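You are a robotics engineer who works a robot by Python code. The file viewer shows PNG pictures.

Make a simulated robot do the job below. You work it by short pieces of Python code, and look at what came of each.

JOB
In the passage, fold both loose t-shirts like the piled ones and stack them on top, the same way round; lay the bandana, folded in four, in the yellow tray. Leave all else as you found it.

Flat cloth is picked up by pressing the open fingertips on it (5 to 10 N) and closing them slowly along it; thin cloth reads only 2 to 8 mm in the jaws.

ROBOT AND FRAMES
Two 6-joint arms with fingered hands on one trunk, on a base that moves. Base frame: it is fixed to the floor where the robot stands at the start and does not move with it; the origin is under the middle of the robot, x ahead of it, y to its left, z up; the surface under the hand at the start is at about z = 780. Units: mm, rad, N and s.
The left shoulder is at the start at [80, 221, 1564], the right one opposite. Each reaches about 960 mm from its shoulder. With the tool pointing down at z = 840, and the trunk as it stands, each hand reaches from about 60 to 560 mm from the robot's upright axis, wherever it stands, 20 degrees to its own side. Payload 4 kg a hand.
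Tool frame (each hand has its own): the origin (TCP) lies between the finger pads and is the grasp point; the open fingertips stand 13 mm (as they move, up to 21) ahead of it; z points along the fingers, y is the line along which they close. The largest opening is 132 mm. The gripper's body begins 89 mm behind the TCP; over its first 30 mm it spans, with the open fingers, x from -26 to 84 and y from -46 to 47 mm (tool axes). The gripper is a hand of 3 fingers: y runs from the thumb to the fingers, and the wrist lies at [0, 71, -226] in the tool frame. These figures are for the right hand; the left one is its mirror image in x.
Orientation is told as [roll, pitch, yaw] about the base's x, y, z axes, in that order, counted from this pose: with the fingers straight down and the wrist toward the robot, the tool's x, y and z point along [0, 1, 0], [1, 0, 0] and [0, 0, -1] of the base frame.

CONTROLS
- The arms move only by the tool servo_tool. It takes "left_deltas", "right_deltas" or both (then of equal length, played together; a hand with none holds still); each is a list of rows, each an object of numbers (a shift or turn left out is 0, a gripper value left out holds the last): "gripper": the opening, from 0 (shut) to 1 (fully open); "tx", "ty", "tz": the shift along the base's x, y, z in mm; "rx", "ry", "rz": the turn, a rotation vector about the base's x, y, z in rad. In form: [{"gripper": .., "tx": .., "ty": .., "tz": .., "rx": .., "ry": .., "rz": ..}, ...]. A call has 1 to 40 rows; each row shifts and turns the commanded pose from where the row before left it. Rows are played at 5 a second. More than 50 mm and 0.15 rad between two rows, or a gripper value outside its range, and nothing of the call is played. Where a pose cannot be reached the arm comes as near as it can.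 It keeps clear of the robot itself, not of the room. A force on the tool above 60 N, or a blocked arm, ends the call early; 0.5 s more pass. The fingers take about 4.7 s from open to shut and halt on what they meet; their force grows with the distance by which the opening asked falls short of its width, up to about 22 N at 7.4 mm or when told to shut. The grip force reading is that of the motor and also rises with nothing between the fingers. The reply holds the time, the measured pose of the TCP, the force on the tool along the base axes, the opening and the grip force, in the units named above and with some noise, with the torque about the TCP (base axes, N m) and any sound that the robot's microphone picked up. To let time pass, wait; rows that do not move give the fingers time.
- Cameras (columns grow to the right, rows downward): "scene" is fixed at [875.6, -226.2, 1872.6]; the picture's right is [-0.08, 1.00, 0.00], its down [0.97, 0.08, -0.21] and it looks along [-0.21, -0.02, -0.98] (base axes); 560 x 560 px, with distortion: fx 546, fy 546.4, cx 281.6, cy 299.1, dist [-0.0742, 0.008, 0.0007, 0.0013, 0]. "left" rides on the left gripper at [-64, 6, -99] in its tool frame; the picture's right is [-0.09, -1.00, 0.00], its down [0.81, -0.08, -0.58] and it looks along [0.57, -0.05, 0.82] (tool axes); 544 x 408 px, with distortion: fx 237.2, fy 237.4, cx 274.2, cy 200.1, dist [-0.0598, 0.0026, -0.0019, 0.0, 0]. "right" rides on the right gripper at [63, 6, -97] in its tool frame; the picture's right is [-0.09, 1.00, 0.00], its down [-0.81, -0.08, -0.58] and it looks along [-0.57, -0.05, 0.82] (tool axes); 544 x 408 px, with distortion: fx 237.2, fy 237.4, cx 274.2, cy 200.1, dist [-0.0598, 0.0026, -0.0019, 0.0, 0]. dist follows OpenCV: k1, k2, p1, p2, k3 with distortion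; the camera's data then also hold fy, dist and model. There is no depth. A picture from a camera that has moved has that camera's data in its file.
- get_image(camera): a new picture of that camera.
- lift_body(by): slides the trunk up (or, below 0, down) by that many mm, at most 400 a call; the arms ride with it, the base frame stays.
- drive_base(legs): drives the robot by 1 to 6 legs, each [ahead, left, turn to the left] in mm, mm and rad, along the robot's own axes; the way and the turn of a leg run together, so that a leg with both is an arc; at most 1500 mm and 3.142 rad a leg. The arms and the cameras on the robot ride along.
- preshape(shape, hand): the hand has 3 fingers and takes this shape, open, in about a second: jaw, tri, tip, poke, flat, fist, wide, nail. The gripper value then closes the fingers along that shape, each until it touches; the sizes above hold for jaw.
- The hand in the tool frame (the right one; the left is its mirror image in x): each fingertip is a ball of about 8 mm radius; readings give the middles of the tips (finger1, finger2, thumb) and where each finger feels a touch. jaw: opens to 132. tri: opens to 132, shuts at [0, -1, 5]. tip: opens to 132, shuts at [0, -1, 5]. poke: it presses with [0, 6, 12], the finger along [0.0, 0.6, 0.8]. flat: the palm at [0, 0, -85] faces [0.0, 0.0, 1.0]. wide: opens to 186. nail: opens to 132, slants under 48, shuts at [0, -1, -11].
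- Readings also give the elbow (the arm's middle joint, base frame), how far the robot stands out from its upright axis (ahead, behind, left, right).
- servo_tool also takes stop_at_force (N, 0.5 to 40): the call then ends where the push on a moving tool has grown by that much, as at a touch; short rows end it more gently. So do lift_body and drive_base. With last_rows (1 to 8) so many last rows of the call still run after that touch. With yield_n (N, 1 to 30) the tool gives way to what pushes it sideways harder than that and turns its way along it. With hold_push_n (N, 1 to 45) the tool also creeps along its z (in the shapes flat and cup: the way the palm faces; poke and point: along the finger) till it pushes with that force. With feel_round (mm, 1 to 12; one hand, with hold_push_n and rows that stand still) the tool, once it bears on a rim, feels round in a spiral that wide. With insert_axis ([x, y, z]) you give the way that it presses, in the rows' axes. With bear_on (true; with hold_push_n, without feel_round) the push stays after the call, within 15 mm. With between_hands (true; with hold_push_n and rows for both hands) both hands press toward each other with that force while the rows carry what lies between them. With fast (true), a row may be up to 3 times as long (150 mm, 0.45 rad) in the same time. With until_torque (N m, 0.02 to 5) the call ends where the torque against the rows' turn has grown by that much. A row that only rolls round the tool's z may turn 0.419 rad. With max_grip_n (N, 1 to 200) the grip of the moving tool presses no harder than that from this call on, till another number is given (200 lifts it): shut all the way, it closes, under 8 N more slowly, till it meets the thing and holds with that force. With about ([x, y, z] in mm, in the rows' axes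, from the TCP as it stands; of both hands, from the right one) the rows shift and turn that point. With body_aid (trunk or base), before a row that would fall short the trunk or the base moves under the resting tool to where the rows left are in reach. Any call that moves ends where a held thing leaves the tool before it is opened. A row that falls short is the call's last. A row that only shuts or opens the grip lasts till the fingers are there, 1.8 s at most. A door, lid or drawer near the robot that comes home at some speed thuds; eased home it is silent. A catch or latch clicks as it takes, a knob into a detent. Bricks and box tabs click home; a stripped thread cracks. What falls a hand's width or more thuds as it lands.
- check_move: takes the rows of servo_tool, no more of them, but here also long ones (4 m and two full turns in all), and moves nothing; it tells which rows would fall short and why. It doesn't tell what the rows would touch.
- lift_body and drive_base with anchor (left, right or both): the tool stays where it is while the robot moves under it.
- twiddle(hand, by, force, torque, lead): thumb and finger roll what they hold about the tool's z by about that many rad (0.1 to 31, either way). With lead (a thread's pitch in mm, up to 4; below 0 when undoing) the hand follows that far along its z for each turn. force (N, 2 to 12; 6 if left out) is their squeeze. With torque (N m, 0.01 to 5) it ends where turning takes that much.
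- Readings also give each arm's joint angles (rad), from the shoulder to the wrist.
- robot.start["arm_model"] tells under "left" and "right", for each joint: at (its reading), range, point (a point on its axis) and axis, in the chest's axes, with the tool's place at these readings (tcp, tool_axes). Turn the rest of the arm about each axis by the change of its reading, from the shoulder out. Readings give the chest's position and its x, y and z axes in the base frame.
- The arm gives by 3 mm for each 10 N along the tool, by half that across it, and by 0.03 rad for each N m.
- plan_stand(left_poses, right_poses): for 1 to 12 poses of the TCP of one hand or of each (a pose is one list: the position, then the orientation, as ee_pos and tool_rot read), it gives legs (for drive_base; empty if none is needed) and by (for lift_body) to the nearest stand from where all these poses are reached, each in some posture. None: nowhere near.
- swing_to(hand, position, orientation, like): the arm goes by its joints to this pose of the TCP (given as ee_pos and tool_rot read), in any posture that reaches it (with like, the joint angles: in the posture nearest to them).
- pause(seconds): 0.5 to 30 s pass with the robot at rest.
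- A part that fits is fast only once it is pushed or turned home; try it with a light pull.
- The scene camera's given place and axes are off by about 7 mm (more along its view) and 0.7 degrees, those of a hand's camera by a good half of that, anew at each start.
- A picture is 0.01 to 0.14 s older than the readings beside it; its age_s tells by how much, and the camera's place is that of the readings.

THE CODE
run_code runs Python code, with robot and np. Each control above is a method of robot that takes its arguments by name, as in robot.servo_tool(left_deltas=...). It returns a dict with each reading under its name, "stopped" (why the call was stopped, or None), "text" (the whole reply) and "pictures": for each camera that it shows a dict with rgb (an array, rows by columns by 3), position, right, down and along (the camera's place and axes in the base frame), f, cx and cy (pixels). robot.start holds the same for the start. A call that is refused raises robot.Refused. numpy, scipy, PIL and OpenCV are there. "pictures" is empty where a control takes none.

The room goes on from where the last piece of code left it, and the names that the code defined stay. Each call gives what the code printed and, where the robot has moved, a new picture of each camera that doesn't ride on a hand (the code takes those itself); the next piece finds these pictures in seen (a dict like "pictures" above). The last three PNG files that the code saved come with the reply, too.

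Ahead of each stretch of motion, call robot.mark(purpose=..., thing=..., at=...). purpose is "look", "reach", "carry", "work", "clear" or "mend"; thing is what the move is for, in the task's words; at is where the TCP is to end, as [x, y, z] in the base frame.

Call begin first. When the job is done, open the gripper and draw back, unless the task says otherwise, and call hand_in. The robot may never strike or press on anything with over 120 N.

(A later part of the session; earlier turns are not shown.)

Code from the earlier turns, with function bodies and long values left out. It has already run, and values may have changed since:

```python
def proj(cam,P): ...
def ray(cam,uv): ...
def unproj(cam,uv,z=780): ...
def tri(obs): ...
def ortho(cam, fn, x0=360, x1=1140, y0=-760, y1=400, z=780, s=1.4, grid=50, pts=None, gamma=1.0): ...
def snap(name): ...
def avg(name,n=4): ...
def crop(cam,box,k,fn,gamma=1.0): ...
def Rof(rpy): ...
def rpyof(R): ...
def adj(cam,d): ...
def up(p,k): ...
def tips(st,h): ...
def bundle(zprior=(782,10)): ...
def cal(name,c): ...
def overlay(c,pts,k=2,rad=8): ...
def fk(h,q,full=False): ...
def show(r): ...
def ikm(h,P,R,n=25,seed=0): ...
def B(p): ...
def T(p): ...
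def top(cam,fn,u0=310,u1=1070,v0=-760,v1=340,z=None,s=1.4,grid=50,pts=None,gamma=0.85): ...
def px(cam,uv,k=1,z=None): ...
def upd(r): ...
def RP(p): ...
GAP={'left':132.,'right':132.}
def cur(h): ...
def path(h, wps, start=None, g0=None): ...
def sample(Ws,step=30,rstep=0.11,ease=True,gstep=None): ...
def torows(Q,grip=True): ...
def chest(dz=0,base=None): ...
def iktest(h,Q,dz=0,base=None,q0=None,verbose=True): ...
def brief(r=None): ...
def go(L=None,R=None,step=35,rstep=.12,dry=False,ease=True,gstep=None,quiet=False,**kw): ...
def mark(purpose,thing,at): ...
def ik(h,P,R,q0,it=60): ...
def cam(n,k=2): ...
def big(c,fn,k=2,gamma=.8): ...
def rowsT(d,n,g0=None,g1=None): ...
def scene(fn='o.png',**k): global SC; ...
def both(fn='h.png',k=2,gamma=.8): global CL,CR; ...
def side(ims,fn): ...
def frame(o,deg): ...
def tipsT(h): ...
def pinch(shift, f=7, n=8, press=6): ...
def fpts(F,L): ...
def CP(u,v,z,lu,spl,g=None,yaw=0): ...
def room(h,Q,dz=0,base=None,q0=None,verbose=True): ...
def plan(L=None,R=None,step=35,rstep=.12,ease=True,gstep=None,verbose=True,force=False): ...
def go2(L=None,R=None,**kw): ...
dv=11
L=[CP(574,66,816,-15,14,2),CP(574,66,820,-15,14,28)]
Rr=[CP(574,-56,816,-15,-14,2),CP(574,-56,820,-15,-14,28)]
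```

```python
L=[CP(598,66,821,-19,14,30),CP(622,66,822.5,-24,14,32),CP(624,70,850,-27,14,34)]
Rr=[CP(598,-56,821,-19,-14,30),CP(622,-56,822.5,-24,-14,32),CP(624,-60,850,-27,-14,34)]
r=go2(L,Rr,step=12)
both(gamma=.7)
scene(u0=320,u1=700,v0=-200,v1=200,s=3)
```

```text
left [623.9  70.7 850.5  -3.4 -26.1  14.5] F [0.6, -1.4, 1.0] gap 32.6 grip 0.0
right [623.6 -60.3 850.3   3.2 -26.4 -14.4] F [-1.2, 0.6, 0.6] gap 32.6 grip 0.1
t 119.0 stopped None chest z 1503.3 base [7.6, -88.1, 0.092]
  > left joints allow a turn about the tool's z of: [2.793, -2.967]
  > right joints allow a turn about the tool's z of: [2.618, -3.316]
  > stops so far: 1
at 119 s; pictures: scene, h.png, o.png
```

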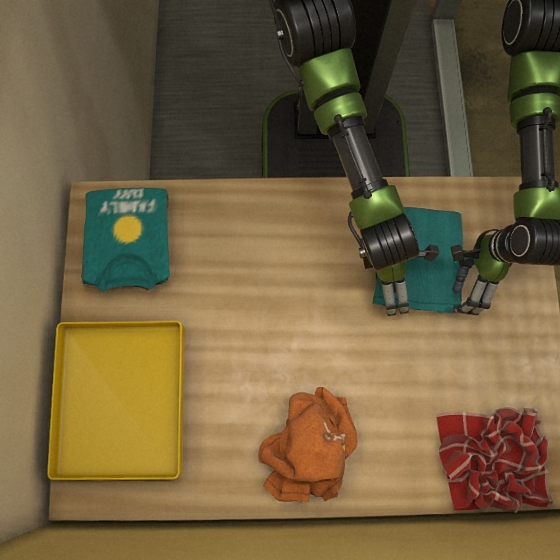

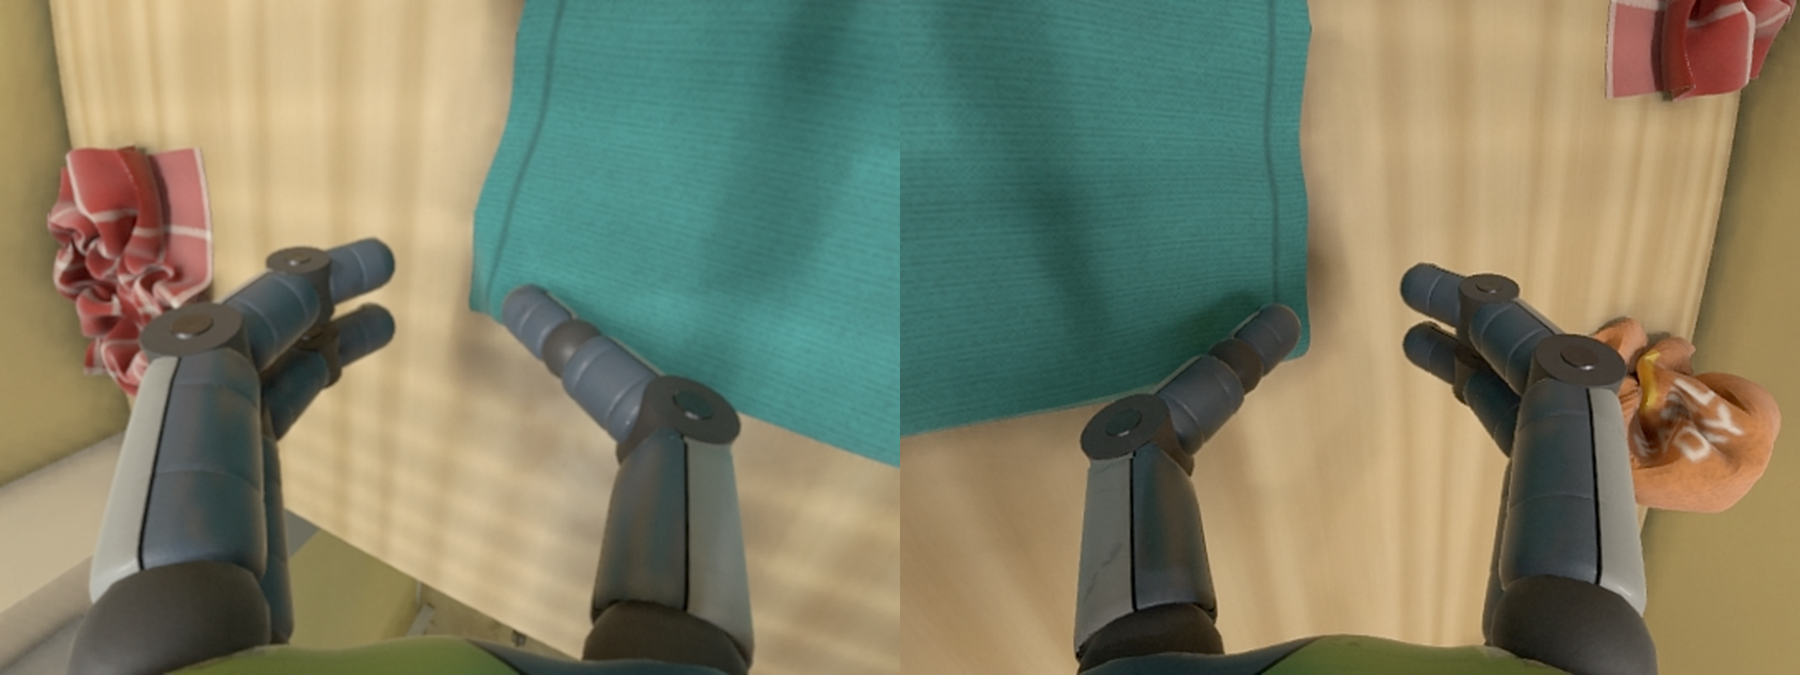

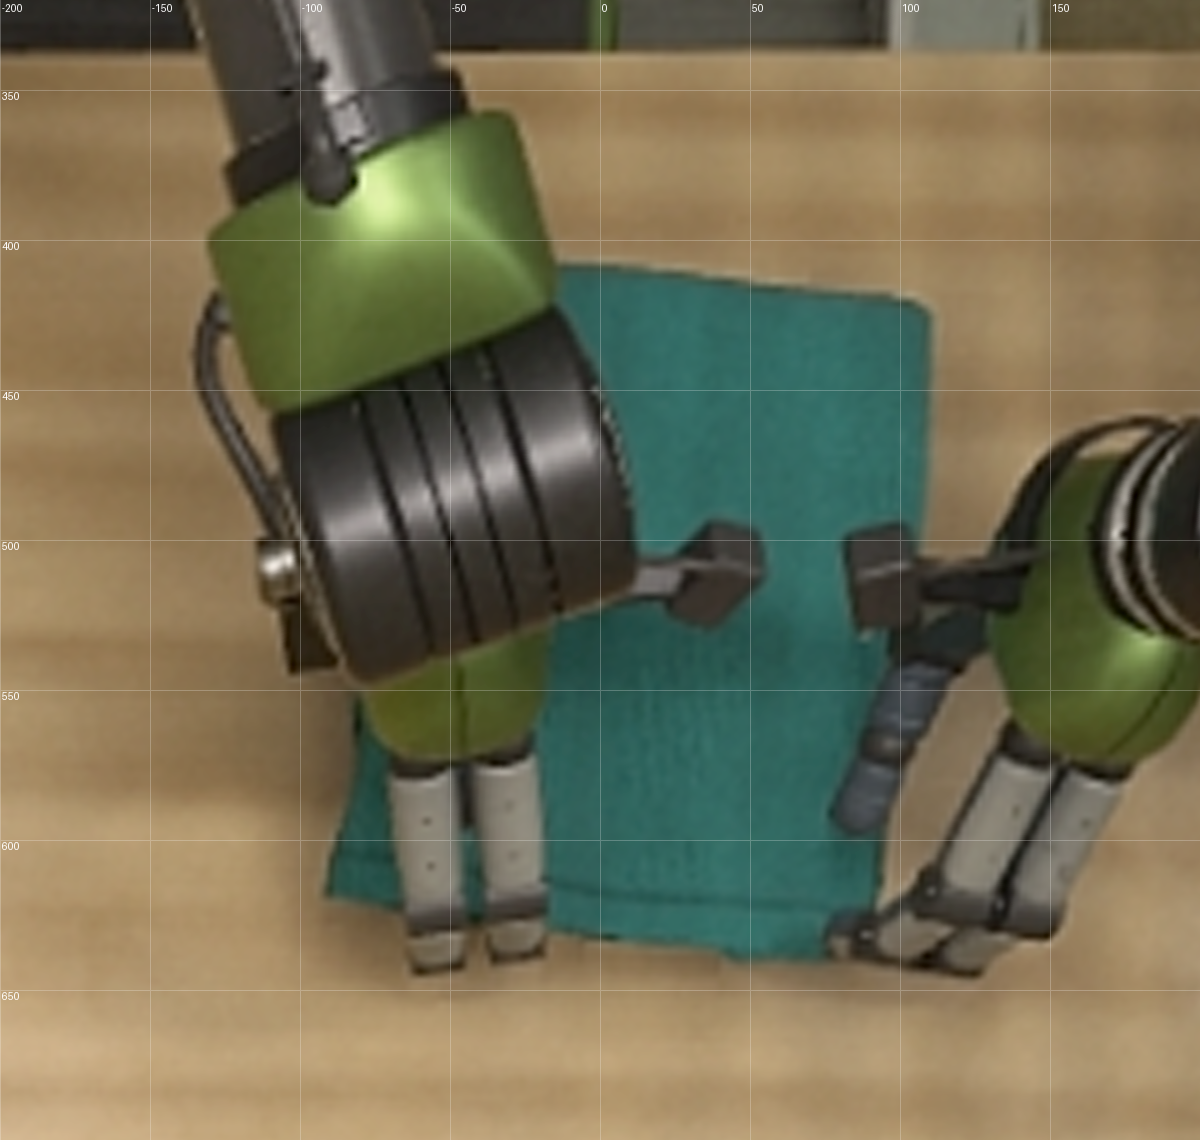

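```python
mark('reach','teal t-shirt',[524,10,805])
L=[CP(560,120,885,-32,15,40),CP(420,165,900,-36,15,48),CP(320,150,880,-42,16,50)]
Rr=[[600,-55,875,-25,-20,-10,55],[545,-10,868,-75,-8,-3,90],[524,8,835,-96,0,0,110]]
print(plan(L,Rr,step=42,gstep=6.5))
r=go2(L,Rr,step=42,gstep=6.5)
both(gamma=.7)
scene(u0=320,u1=700,v0=-200,v1=200,s=3,z=795)
```

```text
18 rows left hand would fall short: row 16, 17, 18 (row 16: the arm would meet the robot's body; short by 24.0 mm and 0.035 rad; no clear posture reaches the last pose from here; it does with the base 71.0 mm ahead and 71.0 to the left; it does with the tool turned by [0.157, 0.192, 0.087] rad about the base axes; with body_aid the robot looks for a place from which the rows are in reach)
left OK bad [] elbow v 58..144 u -71..257 z>1124 | wrist v 125..223 u 227..589 z>1078 | cam v>17 | j3>1.03 j5<1.82 j6<0.68
right OK bad [] elbow v -240..-222 u 226..284 z>1161 | wrist v -125..-62 u 517..589 z>1061 | cam v>-7 | j3>0.83 j5<1.60 j6<1.94
False
18 rows left hand would fall short: row 16, 17, 18 (row 16: the arm would meet the robot's body; short by 24.0 mm and 0.035 rad; no clear posture reaches the last pose from here; it does with the base 71.0 mm ahead and 71.0 to the left; it does with the tool turned by [0.157, 0.192, 0.087] rad about the base axes; with body_aid the robot looks for a place from which the rows are in reach)
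Traceback (most recent call last):
  File "code44", line 6, in <module>
    r=go2(L,Rr,step=42,gstep=6.5)
  File "code36", line 26, in go2
    if not plan(L,R,verbose=False,**k): raise RuntimeError('path not clear')
                                        ^^^^^^^^^^^^^^^^^^^^^^^^^^^^^^^^^^^^
RuntimeError: path not clear
at 119 s; pictures: scene
```

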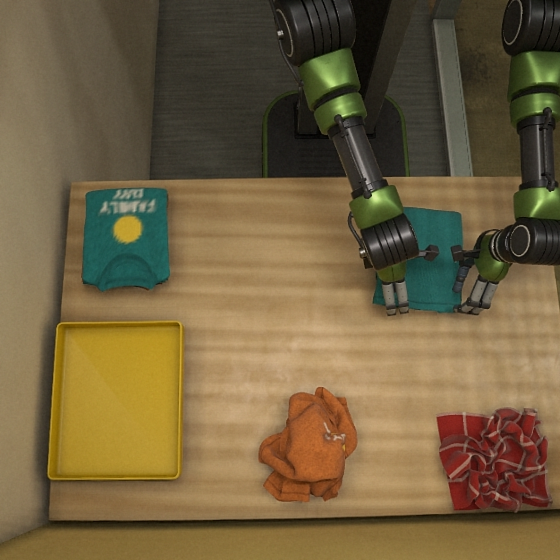

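```python
L=[CP(570,125,880,-32,14,40),CP(480,185,880,-33,12,48),CP(420,205,870,-34,10,50)]
r=go2(L,Rr,step=42,gstep=6.5)
both(gamma=.7)
scene(u0=320,u1=700,v0=-200,v1=200,s=3,z=795)
print(plan(None,[[524,8,806,-96,0,0],[500,-10,806,0,0,0],[490,-25,806,90,0,0],[410,-25,806,90,0,0]]))
```

```text
left [419.5 204.2 869.9  -3.  -33.6  10.6] F [1.5, -1.5, 2.1] gap 47.9 grip 0.1
right [524.3   8.3 835.5 -95.9   0.2  -0. ] F [0.1, 0.1, -0.1] gap 109.5 grip 0.1
t 123.2 stopped None chest z 1503.3 base [7.6, -88.1, 0.092]
  > left joints allow a turn about the tool's z of: [1.92, -2.793]
  > right joints allow a turn about the tool's z of: [0.698, -1.047]
  > stops so far: 1
35 rows right hand would fall short: row 14, 15, 16, 17, 18, 19, 20, 21, 25 (row 14: the arm is stretched; short by 1.0 mm and 0.14 rad; another posture of the arm reaches the last pose; with body_aid the robot looks for a place from which the rows are in reach)
right OK bad [(13, 4, np.float64(0.0)), (14, 13, np.float64(0.03)), (15, 13, np.float64(0.01)), (16, 16, np.float64(0.01)), (17, 18, np.float64(0.01)), (18, 20, np.float64(0.01)), (19, 22, np.float64(0.01)), (20, 23, np.float64(0.01)), (21, 23, np.float64(0.01)), (22, 23, np.float64(0.01)), (23, 21, np.float64(0.01)), (24, 19, np.float64(0.01)), (25, 16, np.float64(0.01)), (26, 13, np.float64(0.01)), (27, 10, np.float64(0.01)), (28, 3, np.float64(0.0))] elbow v -222..-117 u 192..324 z>1161 | wrist v -66..46 u 410..563 z>1032 | cam v>-19 | j3>0.14 j5<1.85 j6<1.93
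False
at 123 s; pictures: scene, h.png, o.png
```

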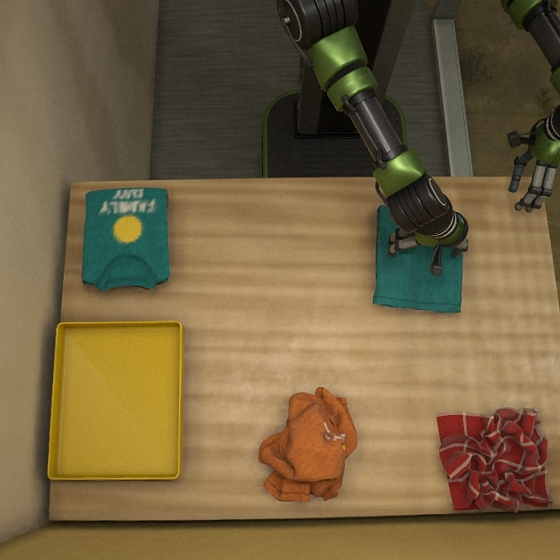

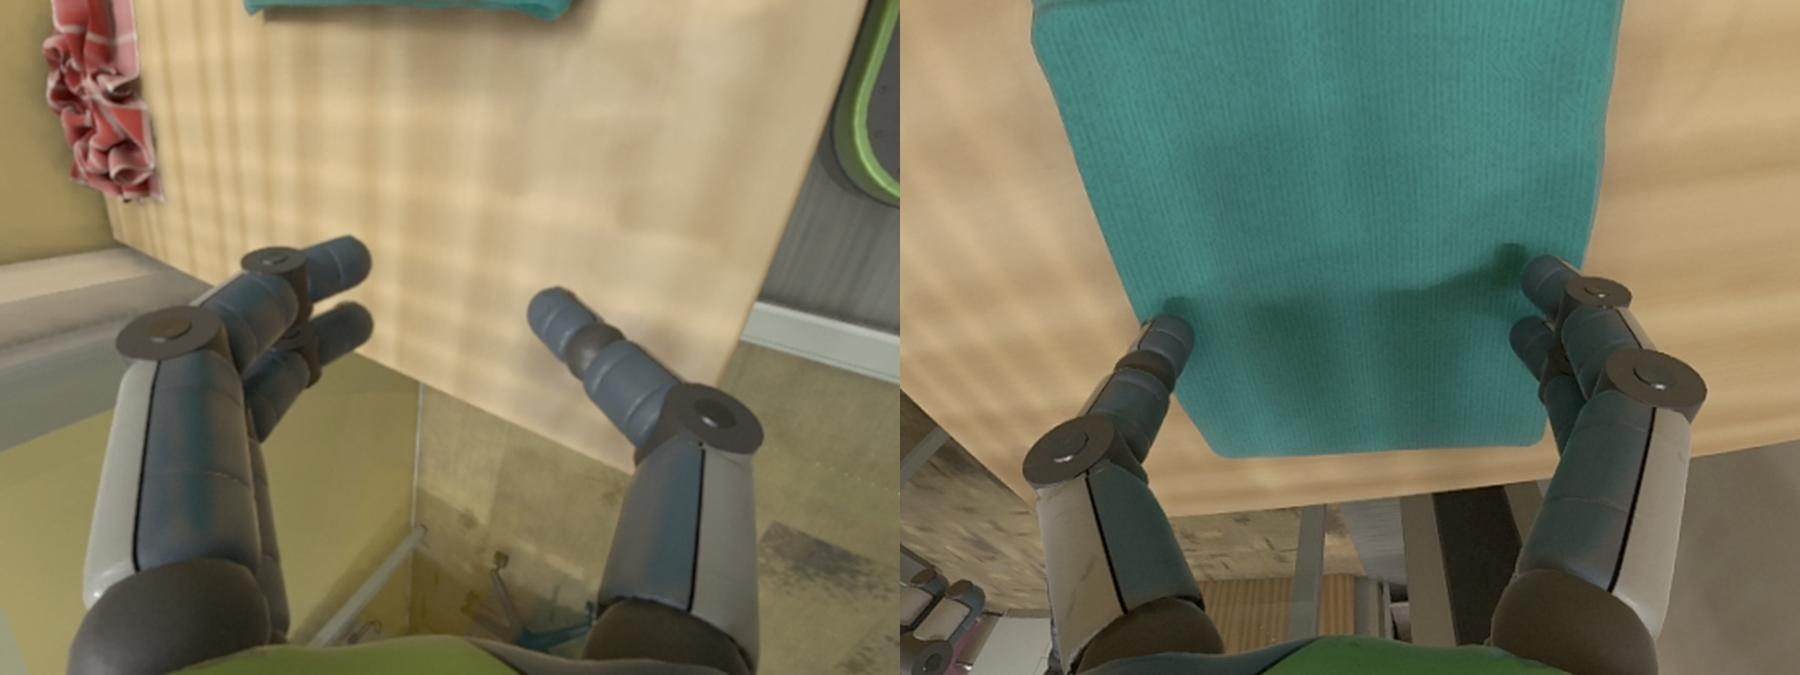

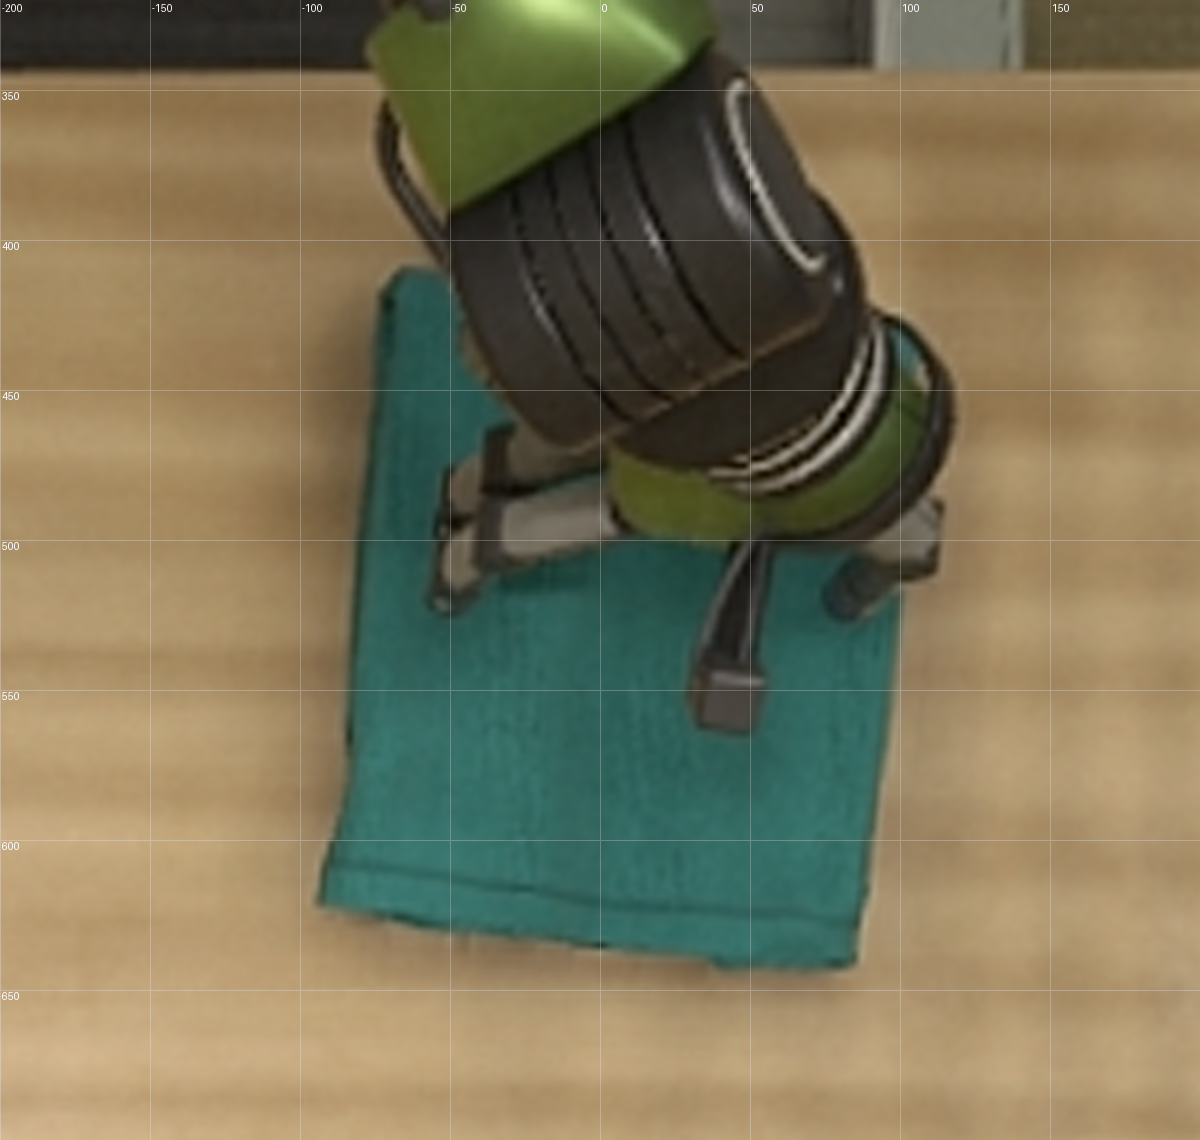

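```python
W=[[490,-30,806,-45,0,0],[465,-55,806,5,0,0],[462,-55,806,50,0,0],[470,-30,806,89.5,0,0]]
print(plan(None,[[524,8,806,-96,0,0]]+W+[[406,-15,806,89.5,0,0]]))
r=go2(None,[[525,8,808,-96,0,0]],step=14,quiet=True)
r=upd(robot.servo_tool(right_deltas=[{}]*5,hold_push_n=3.5));brief()
z=cur('right')[2]
mark('work','teal t-shirt',[406,-15,z])
r=go2(None,[w[:2]+[z]+w[3:] for w in W],step=20,rstep=.11,hold_push_n=3.5)
both(gamma=.7)
scene(u0=280,u1=660,v0=-200,v1=200,s=3,z=795)
```

```text
34 rows every row is in reach
right OK bad [] elbow v -222..-161 u 194..274 z>1164 | wrist v -81..56 u 407..542 z>1032 | cam v>-26 | j3>0.62 j5<1.87 j6<1.93
True
left [419.1 204.6 869.9  -3.  -33.6  10.5] F [1.9, -2.0, 1.9] gap 47.9 grip 0.1
right [524.6   7.6 805.9 -95.9  -0.2   0. ] F [0.0, 0.1, 0.9] gap 108.8 grip 0.0
t 126.2 stopped None chest z 1503.3 base [7.5, -88.1, 0.092]
left [419.  204.7 870.   -3.  -33.6  10.5] F [1.8, -1.8, 1.8] gap 47.9 grip 0.0
right [469.4 -30.7 802.4  89.4   0.1   0.1] F [0.3, -1.2, 4.2] gap 97.9 grip 0.4
t 133.2 stopped None chest z 1503.3 base [7.6, -88.1, 0.092]
  > right joints allow a turn about the tool's z of: [0.698, -2.094]
  > stops so far: 1
at 135 s; pictures: scene, h.png, o.png
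```

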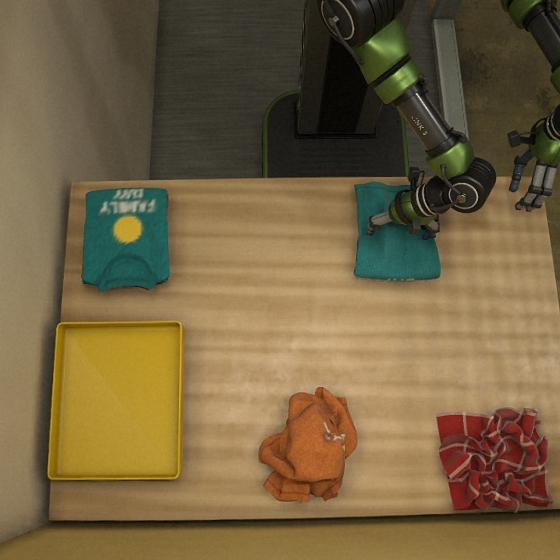

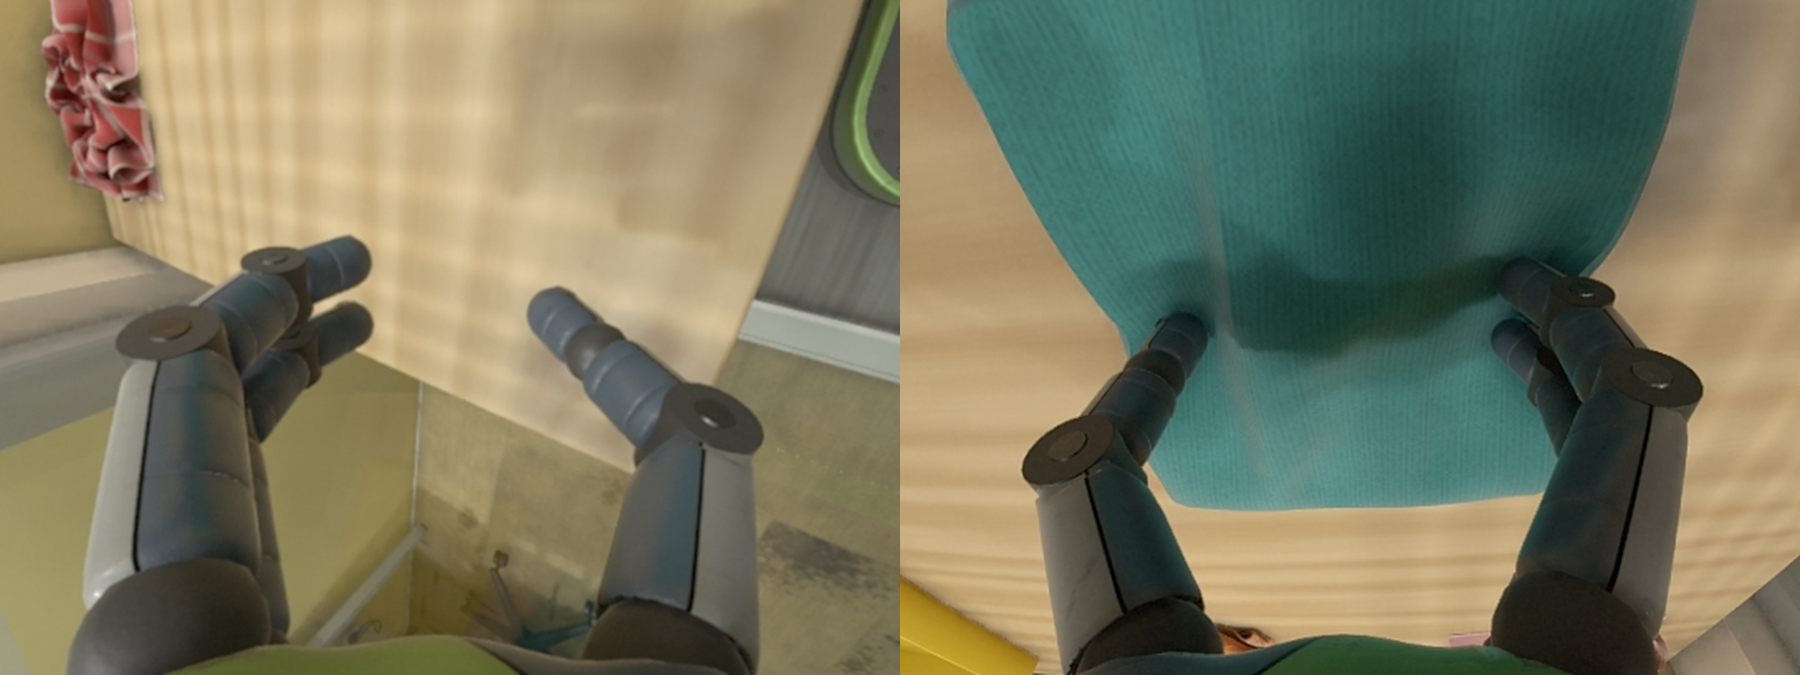

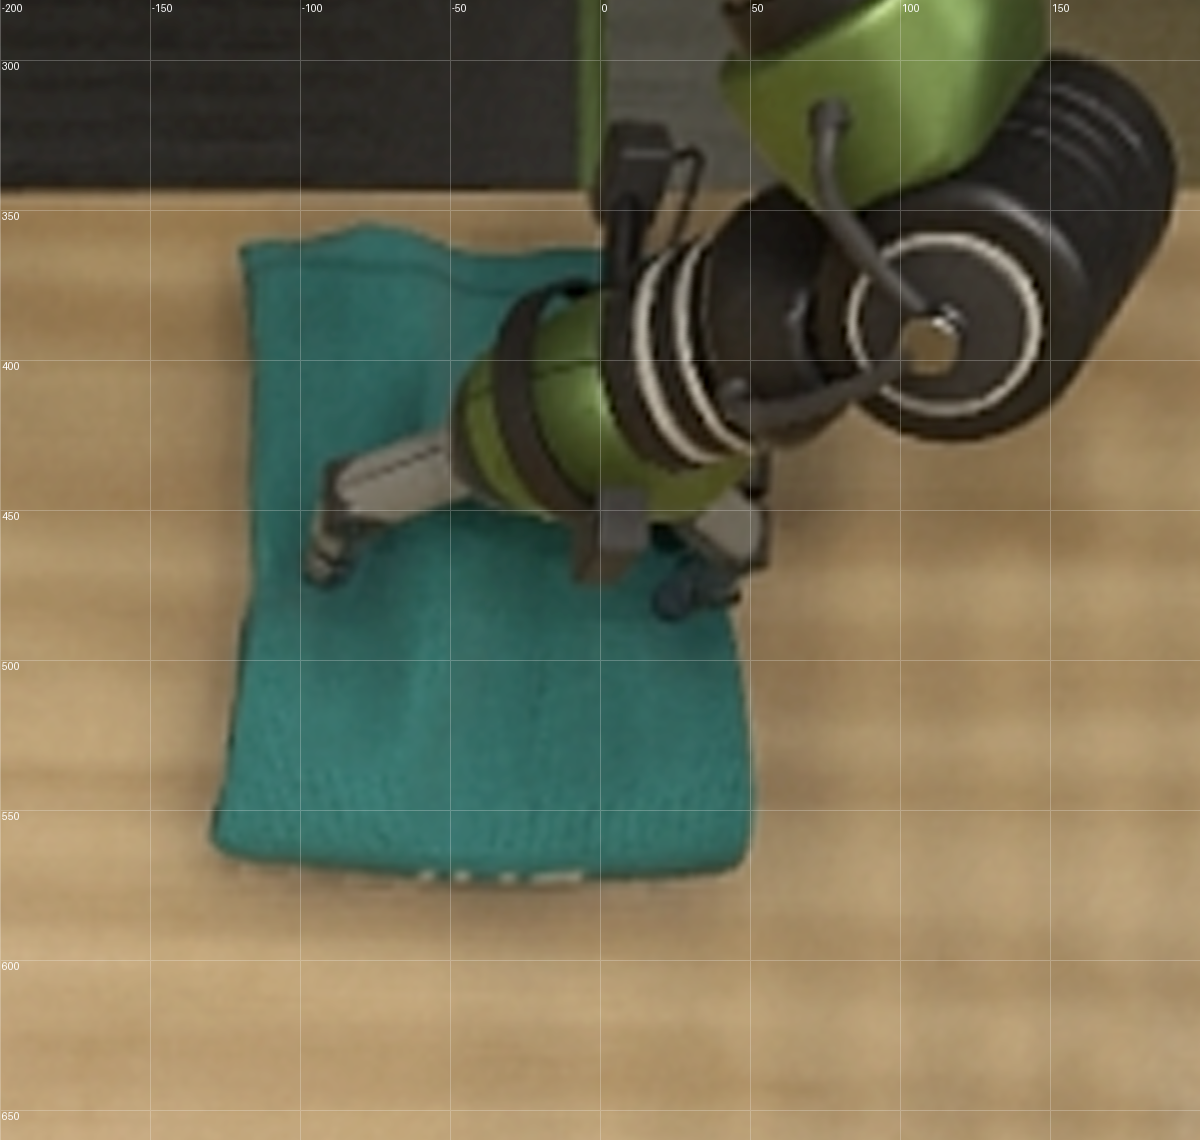

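```python
GAP['right']=100
r=go2(None,[[408,-8,None,91,0,0,114]],step=14,hold_push_n=3)
mark('reach','teal t-shirt',[327,-15,786])
L=[CP(420,205,870,-34,10,50),CP(400,190,875,-36,12,50),CP(335,120,872,-44,16,52),CP(285,58,820,-57,18,54),CP(283,46,782,-62,18,56)]
Rr=[[408,-8,835,91,0,0,112],[385,-40,880,55,-12,-5,88],CP(325,-85,880,-38,-12,64,yaw=10),CP(285,-82,820,-57,-13,56),CP(283,-76,782,-62,-13,56)]
print(plan(L,Rr,step=42,gstep=6.5))
r=go2(L,Rr,step=42,gstep=6.5)
both(gamma=.65)
scene(u0=260,u1=600,v0=-200,v1=200,s=3,z=790)
```

```text
left [418.8 204.7 870.1  -3.  -33.7  10.6] F [2.0, -1.8, 2.0] gap 47.9 grip 0.1
right [408.8  -7.3 803.   90.9   0.2  -0.3] F [0.6, 0.3, 4.2] gap 105.7 grip 4.1
t 136.6 stopped None chest z 1503.3 base [7.5, -88.0, 0.092]
  > right joints allow a turn about the tool's z of: [3.84, -2.094]
  > stops so far: 1
21 rows left hand would fall short: row 12, 13, 14, 15, 16, 17, 18, 19, 20, 21 (row 12: the arm would meet the robot's body; short by 3.0 mm and 0.0 rad; another posture of the arm reaches the last pose; with body_aid the robot looks for a place from which the rows are in reach)
left OK bad [] elbow v 88..215 u -137..35 z>1127 | wrist v 116..244 u 127..354 z>945 | cam v>1 | j3>1.58 j5<1.74 j6<0.52
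right OK bad [(4, 3, np.float64(0.01)), (5, 14, np.float64(0.06)), (6, 22, np.float64(0.1)), (7, 25, np.float64(0.11)), (8, 23, np.float64(0.1)), (9, 18, np.float64(0.07)), (10, 9, np.float64(0.04))] elbow v -427..-172 u 12..199 z>1125 | wrist v -133..63 u 122..409 z>948 | cam v>-28 | j3>0.87 j5<2.01 j6<1.40
False
21 rows left hand would fall short: row 12, 13, 14, 15, 16, 17, 18, 19, 20, 21 (row 12: the arm would meet the robot's body; short by 3.0 mm and 0.0 rad; another posture of the arm reaches the last pose; with body_aid the robot looks for a place from which the rows are in reach)
Traceback (most recent call last):
  File "code47", line 8, in <module>
    r=go2(L,Rr,step=42,gstep=6.5)
  File "code36", line 26, in go2
    if not plan(L,R,verbose=False,**k): raise RuntimeError('path not clear')
                                        ^^^^^^^^^^^^^^^^^^^^^^^^^^^^^^^^^^^^
RuntimeError: path not clear
at 137 s; pictures: scene
```

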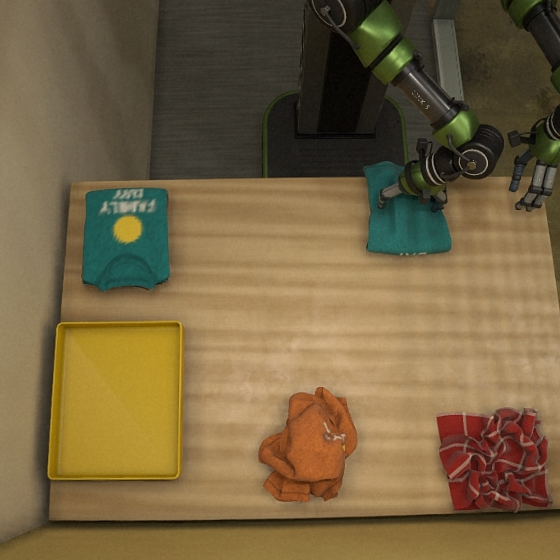

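```python
L=[CP(420,204,870,-34,10,50),CP(405,160,870,-35,11,50),CP(345,68,865,-42,15,52),CP(285,48,820,-57,17,54),CP(283,46,782,-62,17,56)]
Rr=[[408,-8,830,91,-2,0,112],[385,-60,862,58,-22,-5,88],CP(330,-90,868,-40,-12,64,yaw=10),CP(285,-82,820,-57,-14,56),CP(283,-76,782,-62,-14,56)]
print(plan(L,Rr,step=42,gstep=6.5))
r=go2(L,Rr,step=42,gstep=6.5)
both(gamma=.65)
scene(u0=260,u1=600,v0=-200,v1=200,s=3,z=790)
```

```text
20 rows every row is in reach
left OK bad [] elbow v 117..229 u -126..35 z>1127 | wrist v 112..244 u 126..354 z>946 | cam v>-1 | j3>1.59 j5<1.74 j6<0.47
right OK bad [] elbow v -430..-172 u 10..199 z>1125 | wrist v -137..63 u 123..409 z>947 | cam v>-33 | j3>0.87 j5<1.98 j6<1.38
True
left [284.   46.1 781.9 -10.3 -59.9  20.7] F [3.4, -2.2, 2.1] gap 54.4 grip 0.2
right [283.4 -75.6 779.9   8.7 -60.4 -17. ] F [-2.9, 1.7, 1.8] gap 55.8 grip 0.1
t 142.0 stopped None chest z 1503.2 base [7.5, -88.1, 0.092]
  > left joints allow a turn about the tool's z of: [2.269, 0.0]
  > right joints allow a turn about the tool's z of: [0.698, -5.061]
  > stops so far: 1
at 142 s; pictures: scene, h.png, o.png
```

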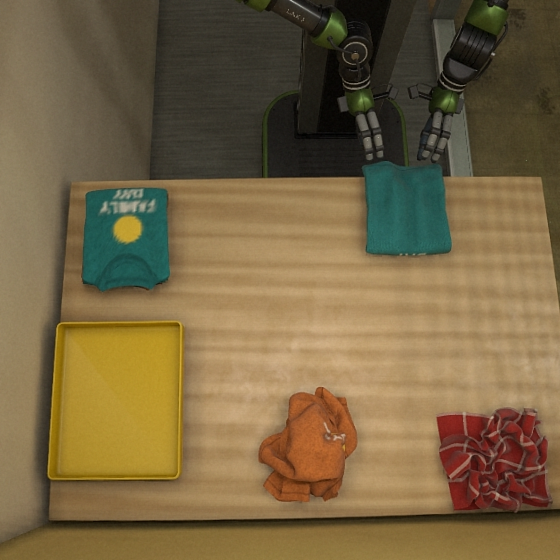

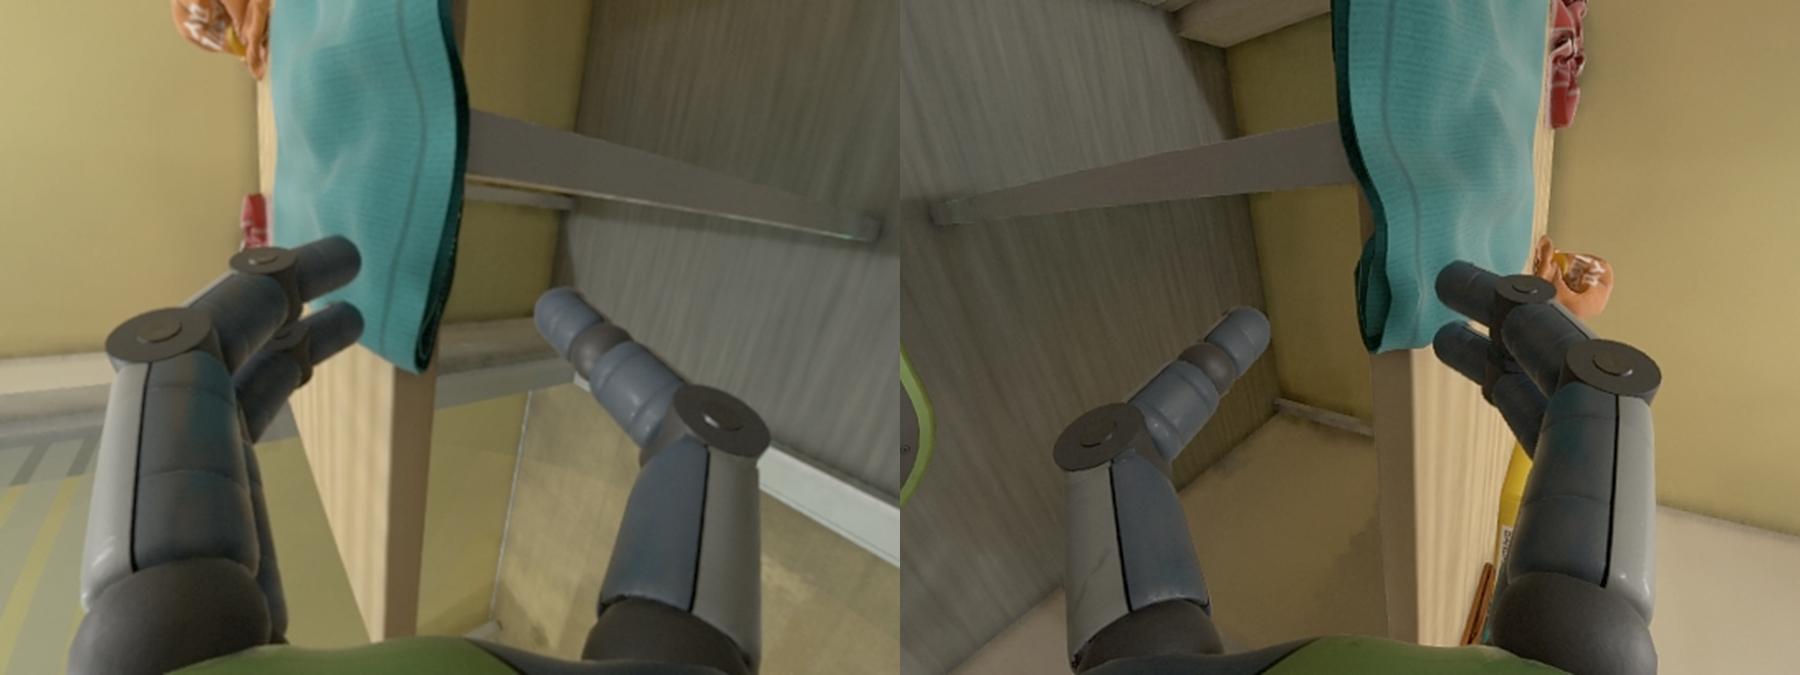

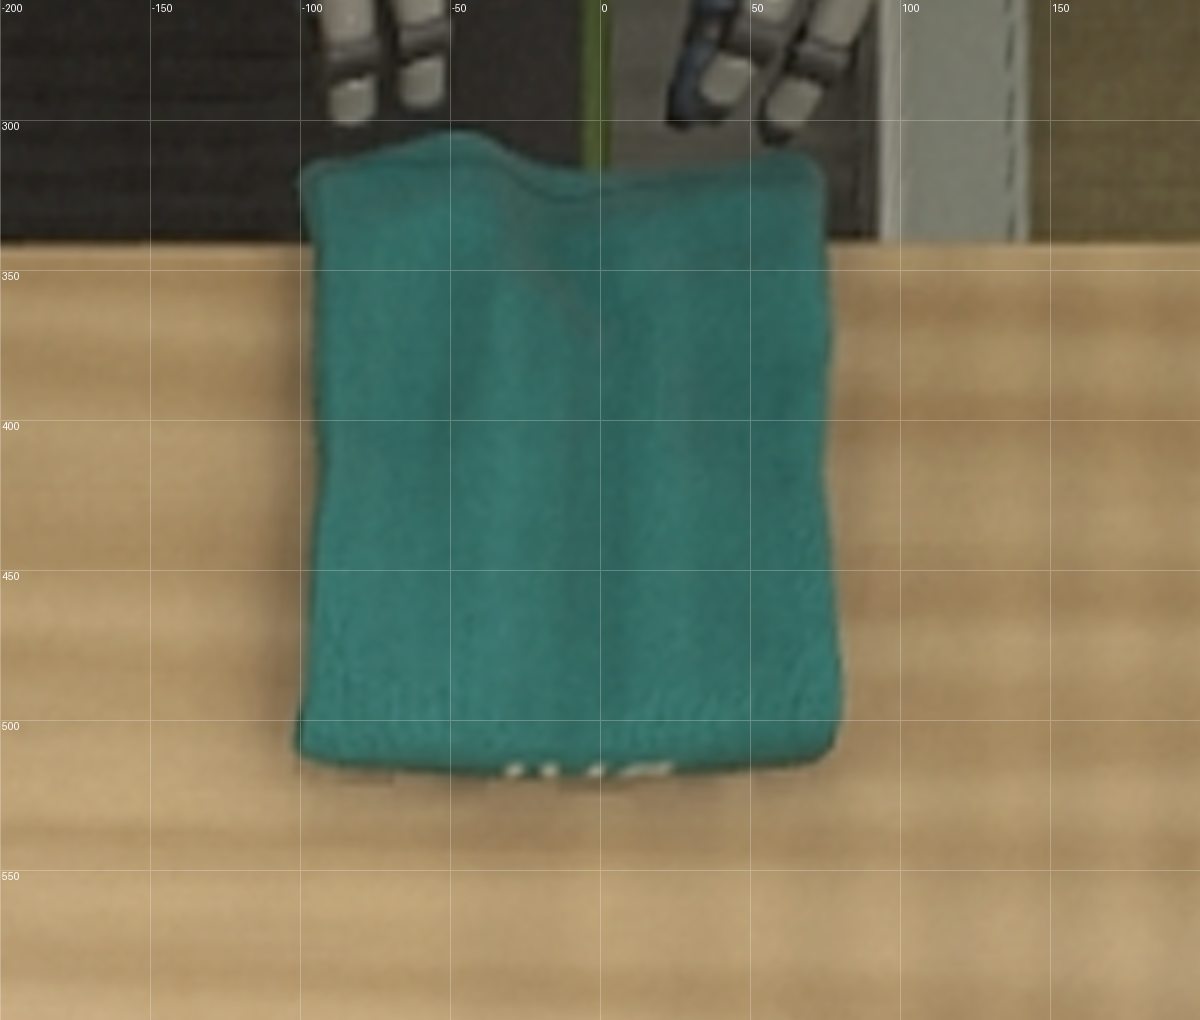

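```python
CL=cam('left',6);CR=cam('right',6)
side([crop(CL,(215,0,315,240),5,None,.5),crop(CR,(240,0,340,240),5,None,.5)],'a.png')
print(CL['position'].round(),T(CL['position']).round(),T(CR['position']).round())
```

```text
[183.  30. 841.] [185.  14. 841.] [183. -30. 843.]
at 142 s; pictures: a.png
```

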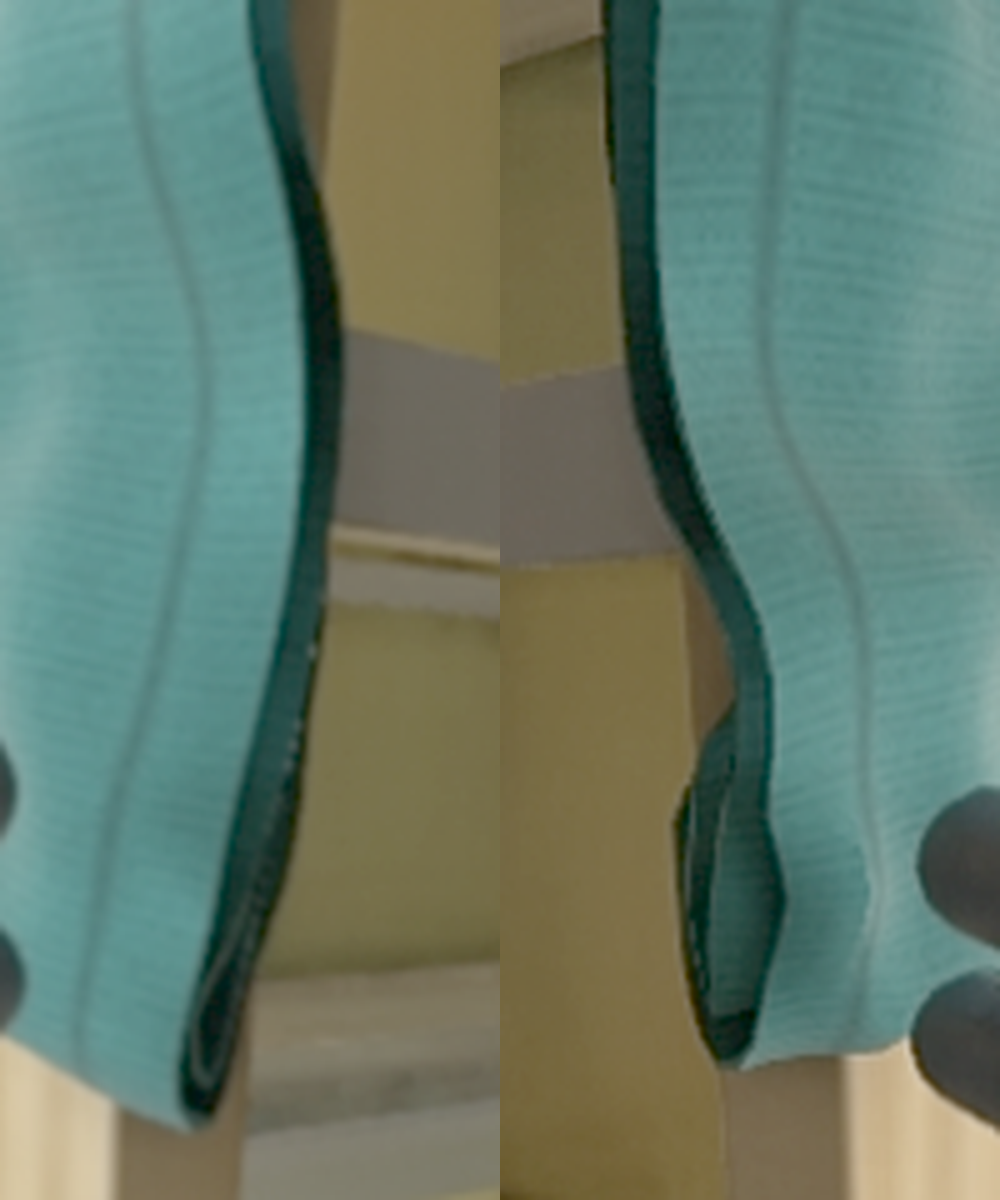

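```python
vl,vr=47,-70
L=[CP(300,vl,779,-62,19,58),CP(330,vl,778,-62,19,58),CP(330,vl,768.5,-62,19,58)]
Rr=[CP(300,vr,779,-62,-16,58),CP(330,vr,778,-62,-16,58),CP(330,vr,768.5,-62,-16,58)]
r=go2(L,Rr,step=14)
print(tipsT('left').round(1),tipsT('right').round(1))
L=[CP(319,vl,768.5,-62,19,58),CP(327,vl,787,-62,19,10),CP(327,vl,788,-62,19,0)]
Rr=[CP(319,vr,768.5,-62,-16,58),CP(327,vr,787,-62,-16,10),CP(327,vr,788,-62,-16,0)]
r=go2(L,Rr,step=6)
both(gamma=.6)
scene(u0=260,u1=600,v0=-200,v1=200,s=3,z=790)
```

```text
left [329.8  46.5 769.2 -11.4 -59.5  22.8] F [3.2, -2.2, 2.5] gap 57.1 grip 0.0
right [329.9 -70.1 769.1   9.1 -60.1 -18.9] F [-3.2, 2.3, 2.9] gap 57.5 grip 0.1
t 144.0 stopped None chest z 1503.3 base [7.5, -88.1, 0.092]
  > left joints allow a turn about the tool's z of: [2.967, -0.524]
  > right joints allow a turn about the tool's z of: [0.698, -4.189]
  > stops so far: 1
[[348.2  33.2 800.4]
 [354.9  55.5 798.1]
 [315.5  45.8 733.8]] [[348.4 -57.8 799.5]
 [354.9 -79.8 798.6]
 [315.3 -68.4 733.3]]
left [327.4  47.7 788.1 -11.7 -59.3  23.6] F [3.3, -2.2, 3.8] gap 14.6 grip 22.2
right [327.  -69.6 788.7  10.  -60.2 -20. ] F [-1.0, 2.0, 5.9] gap 12.9 grip 21.7
t 148.1 stopped None chest z 1503.3 base [7.6, -88.1, 0.092]
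  > left joints allow a turn about the tool's z of: [2.967, -0.524]
  > right joints allow a turn about the tool's z of: [0.698, -4.189]
  > stops so far: 1
at 148 s; pictures: scene, h.png, o.png
```

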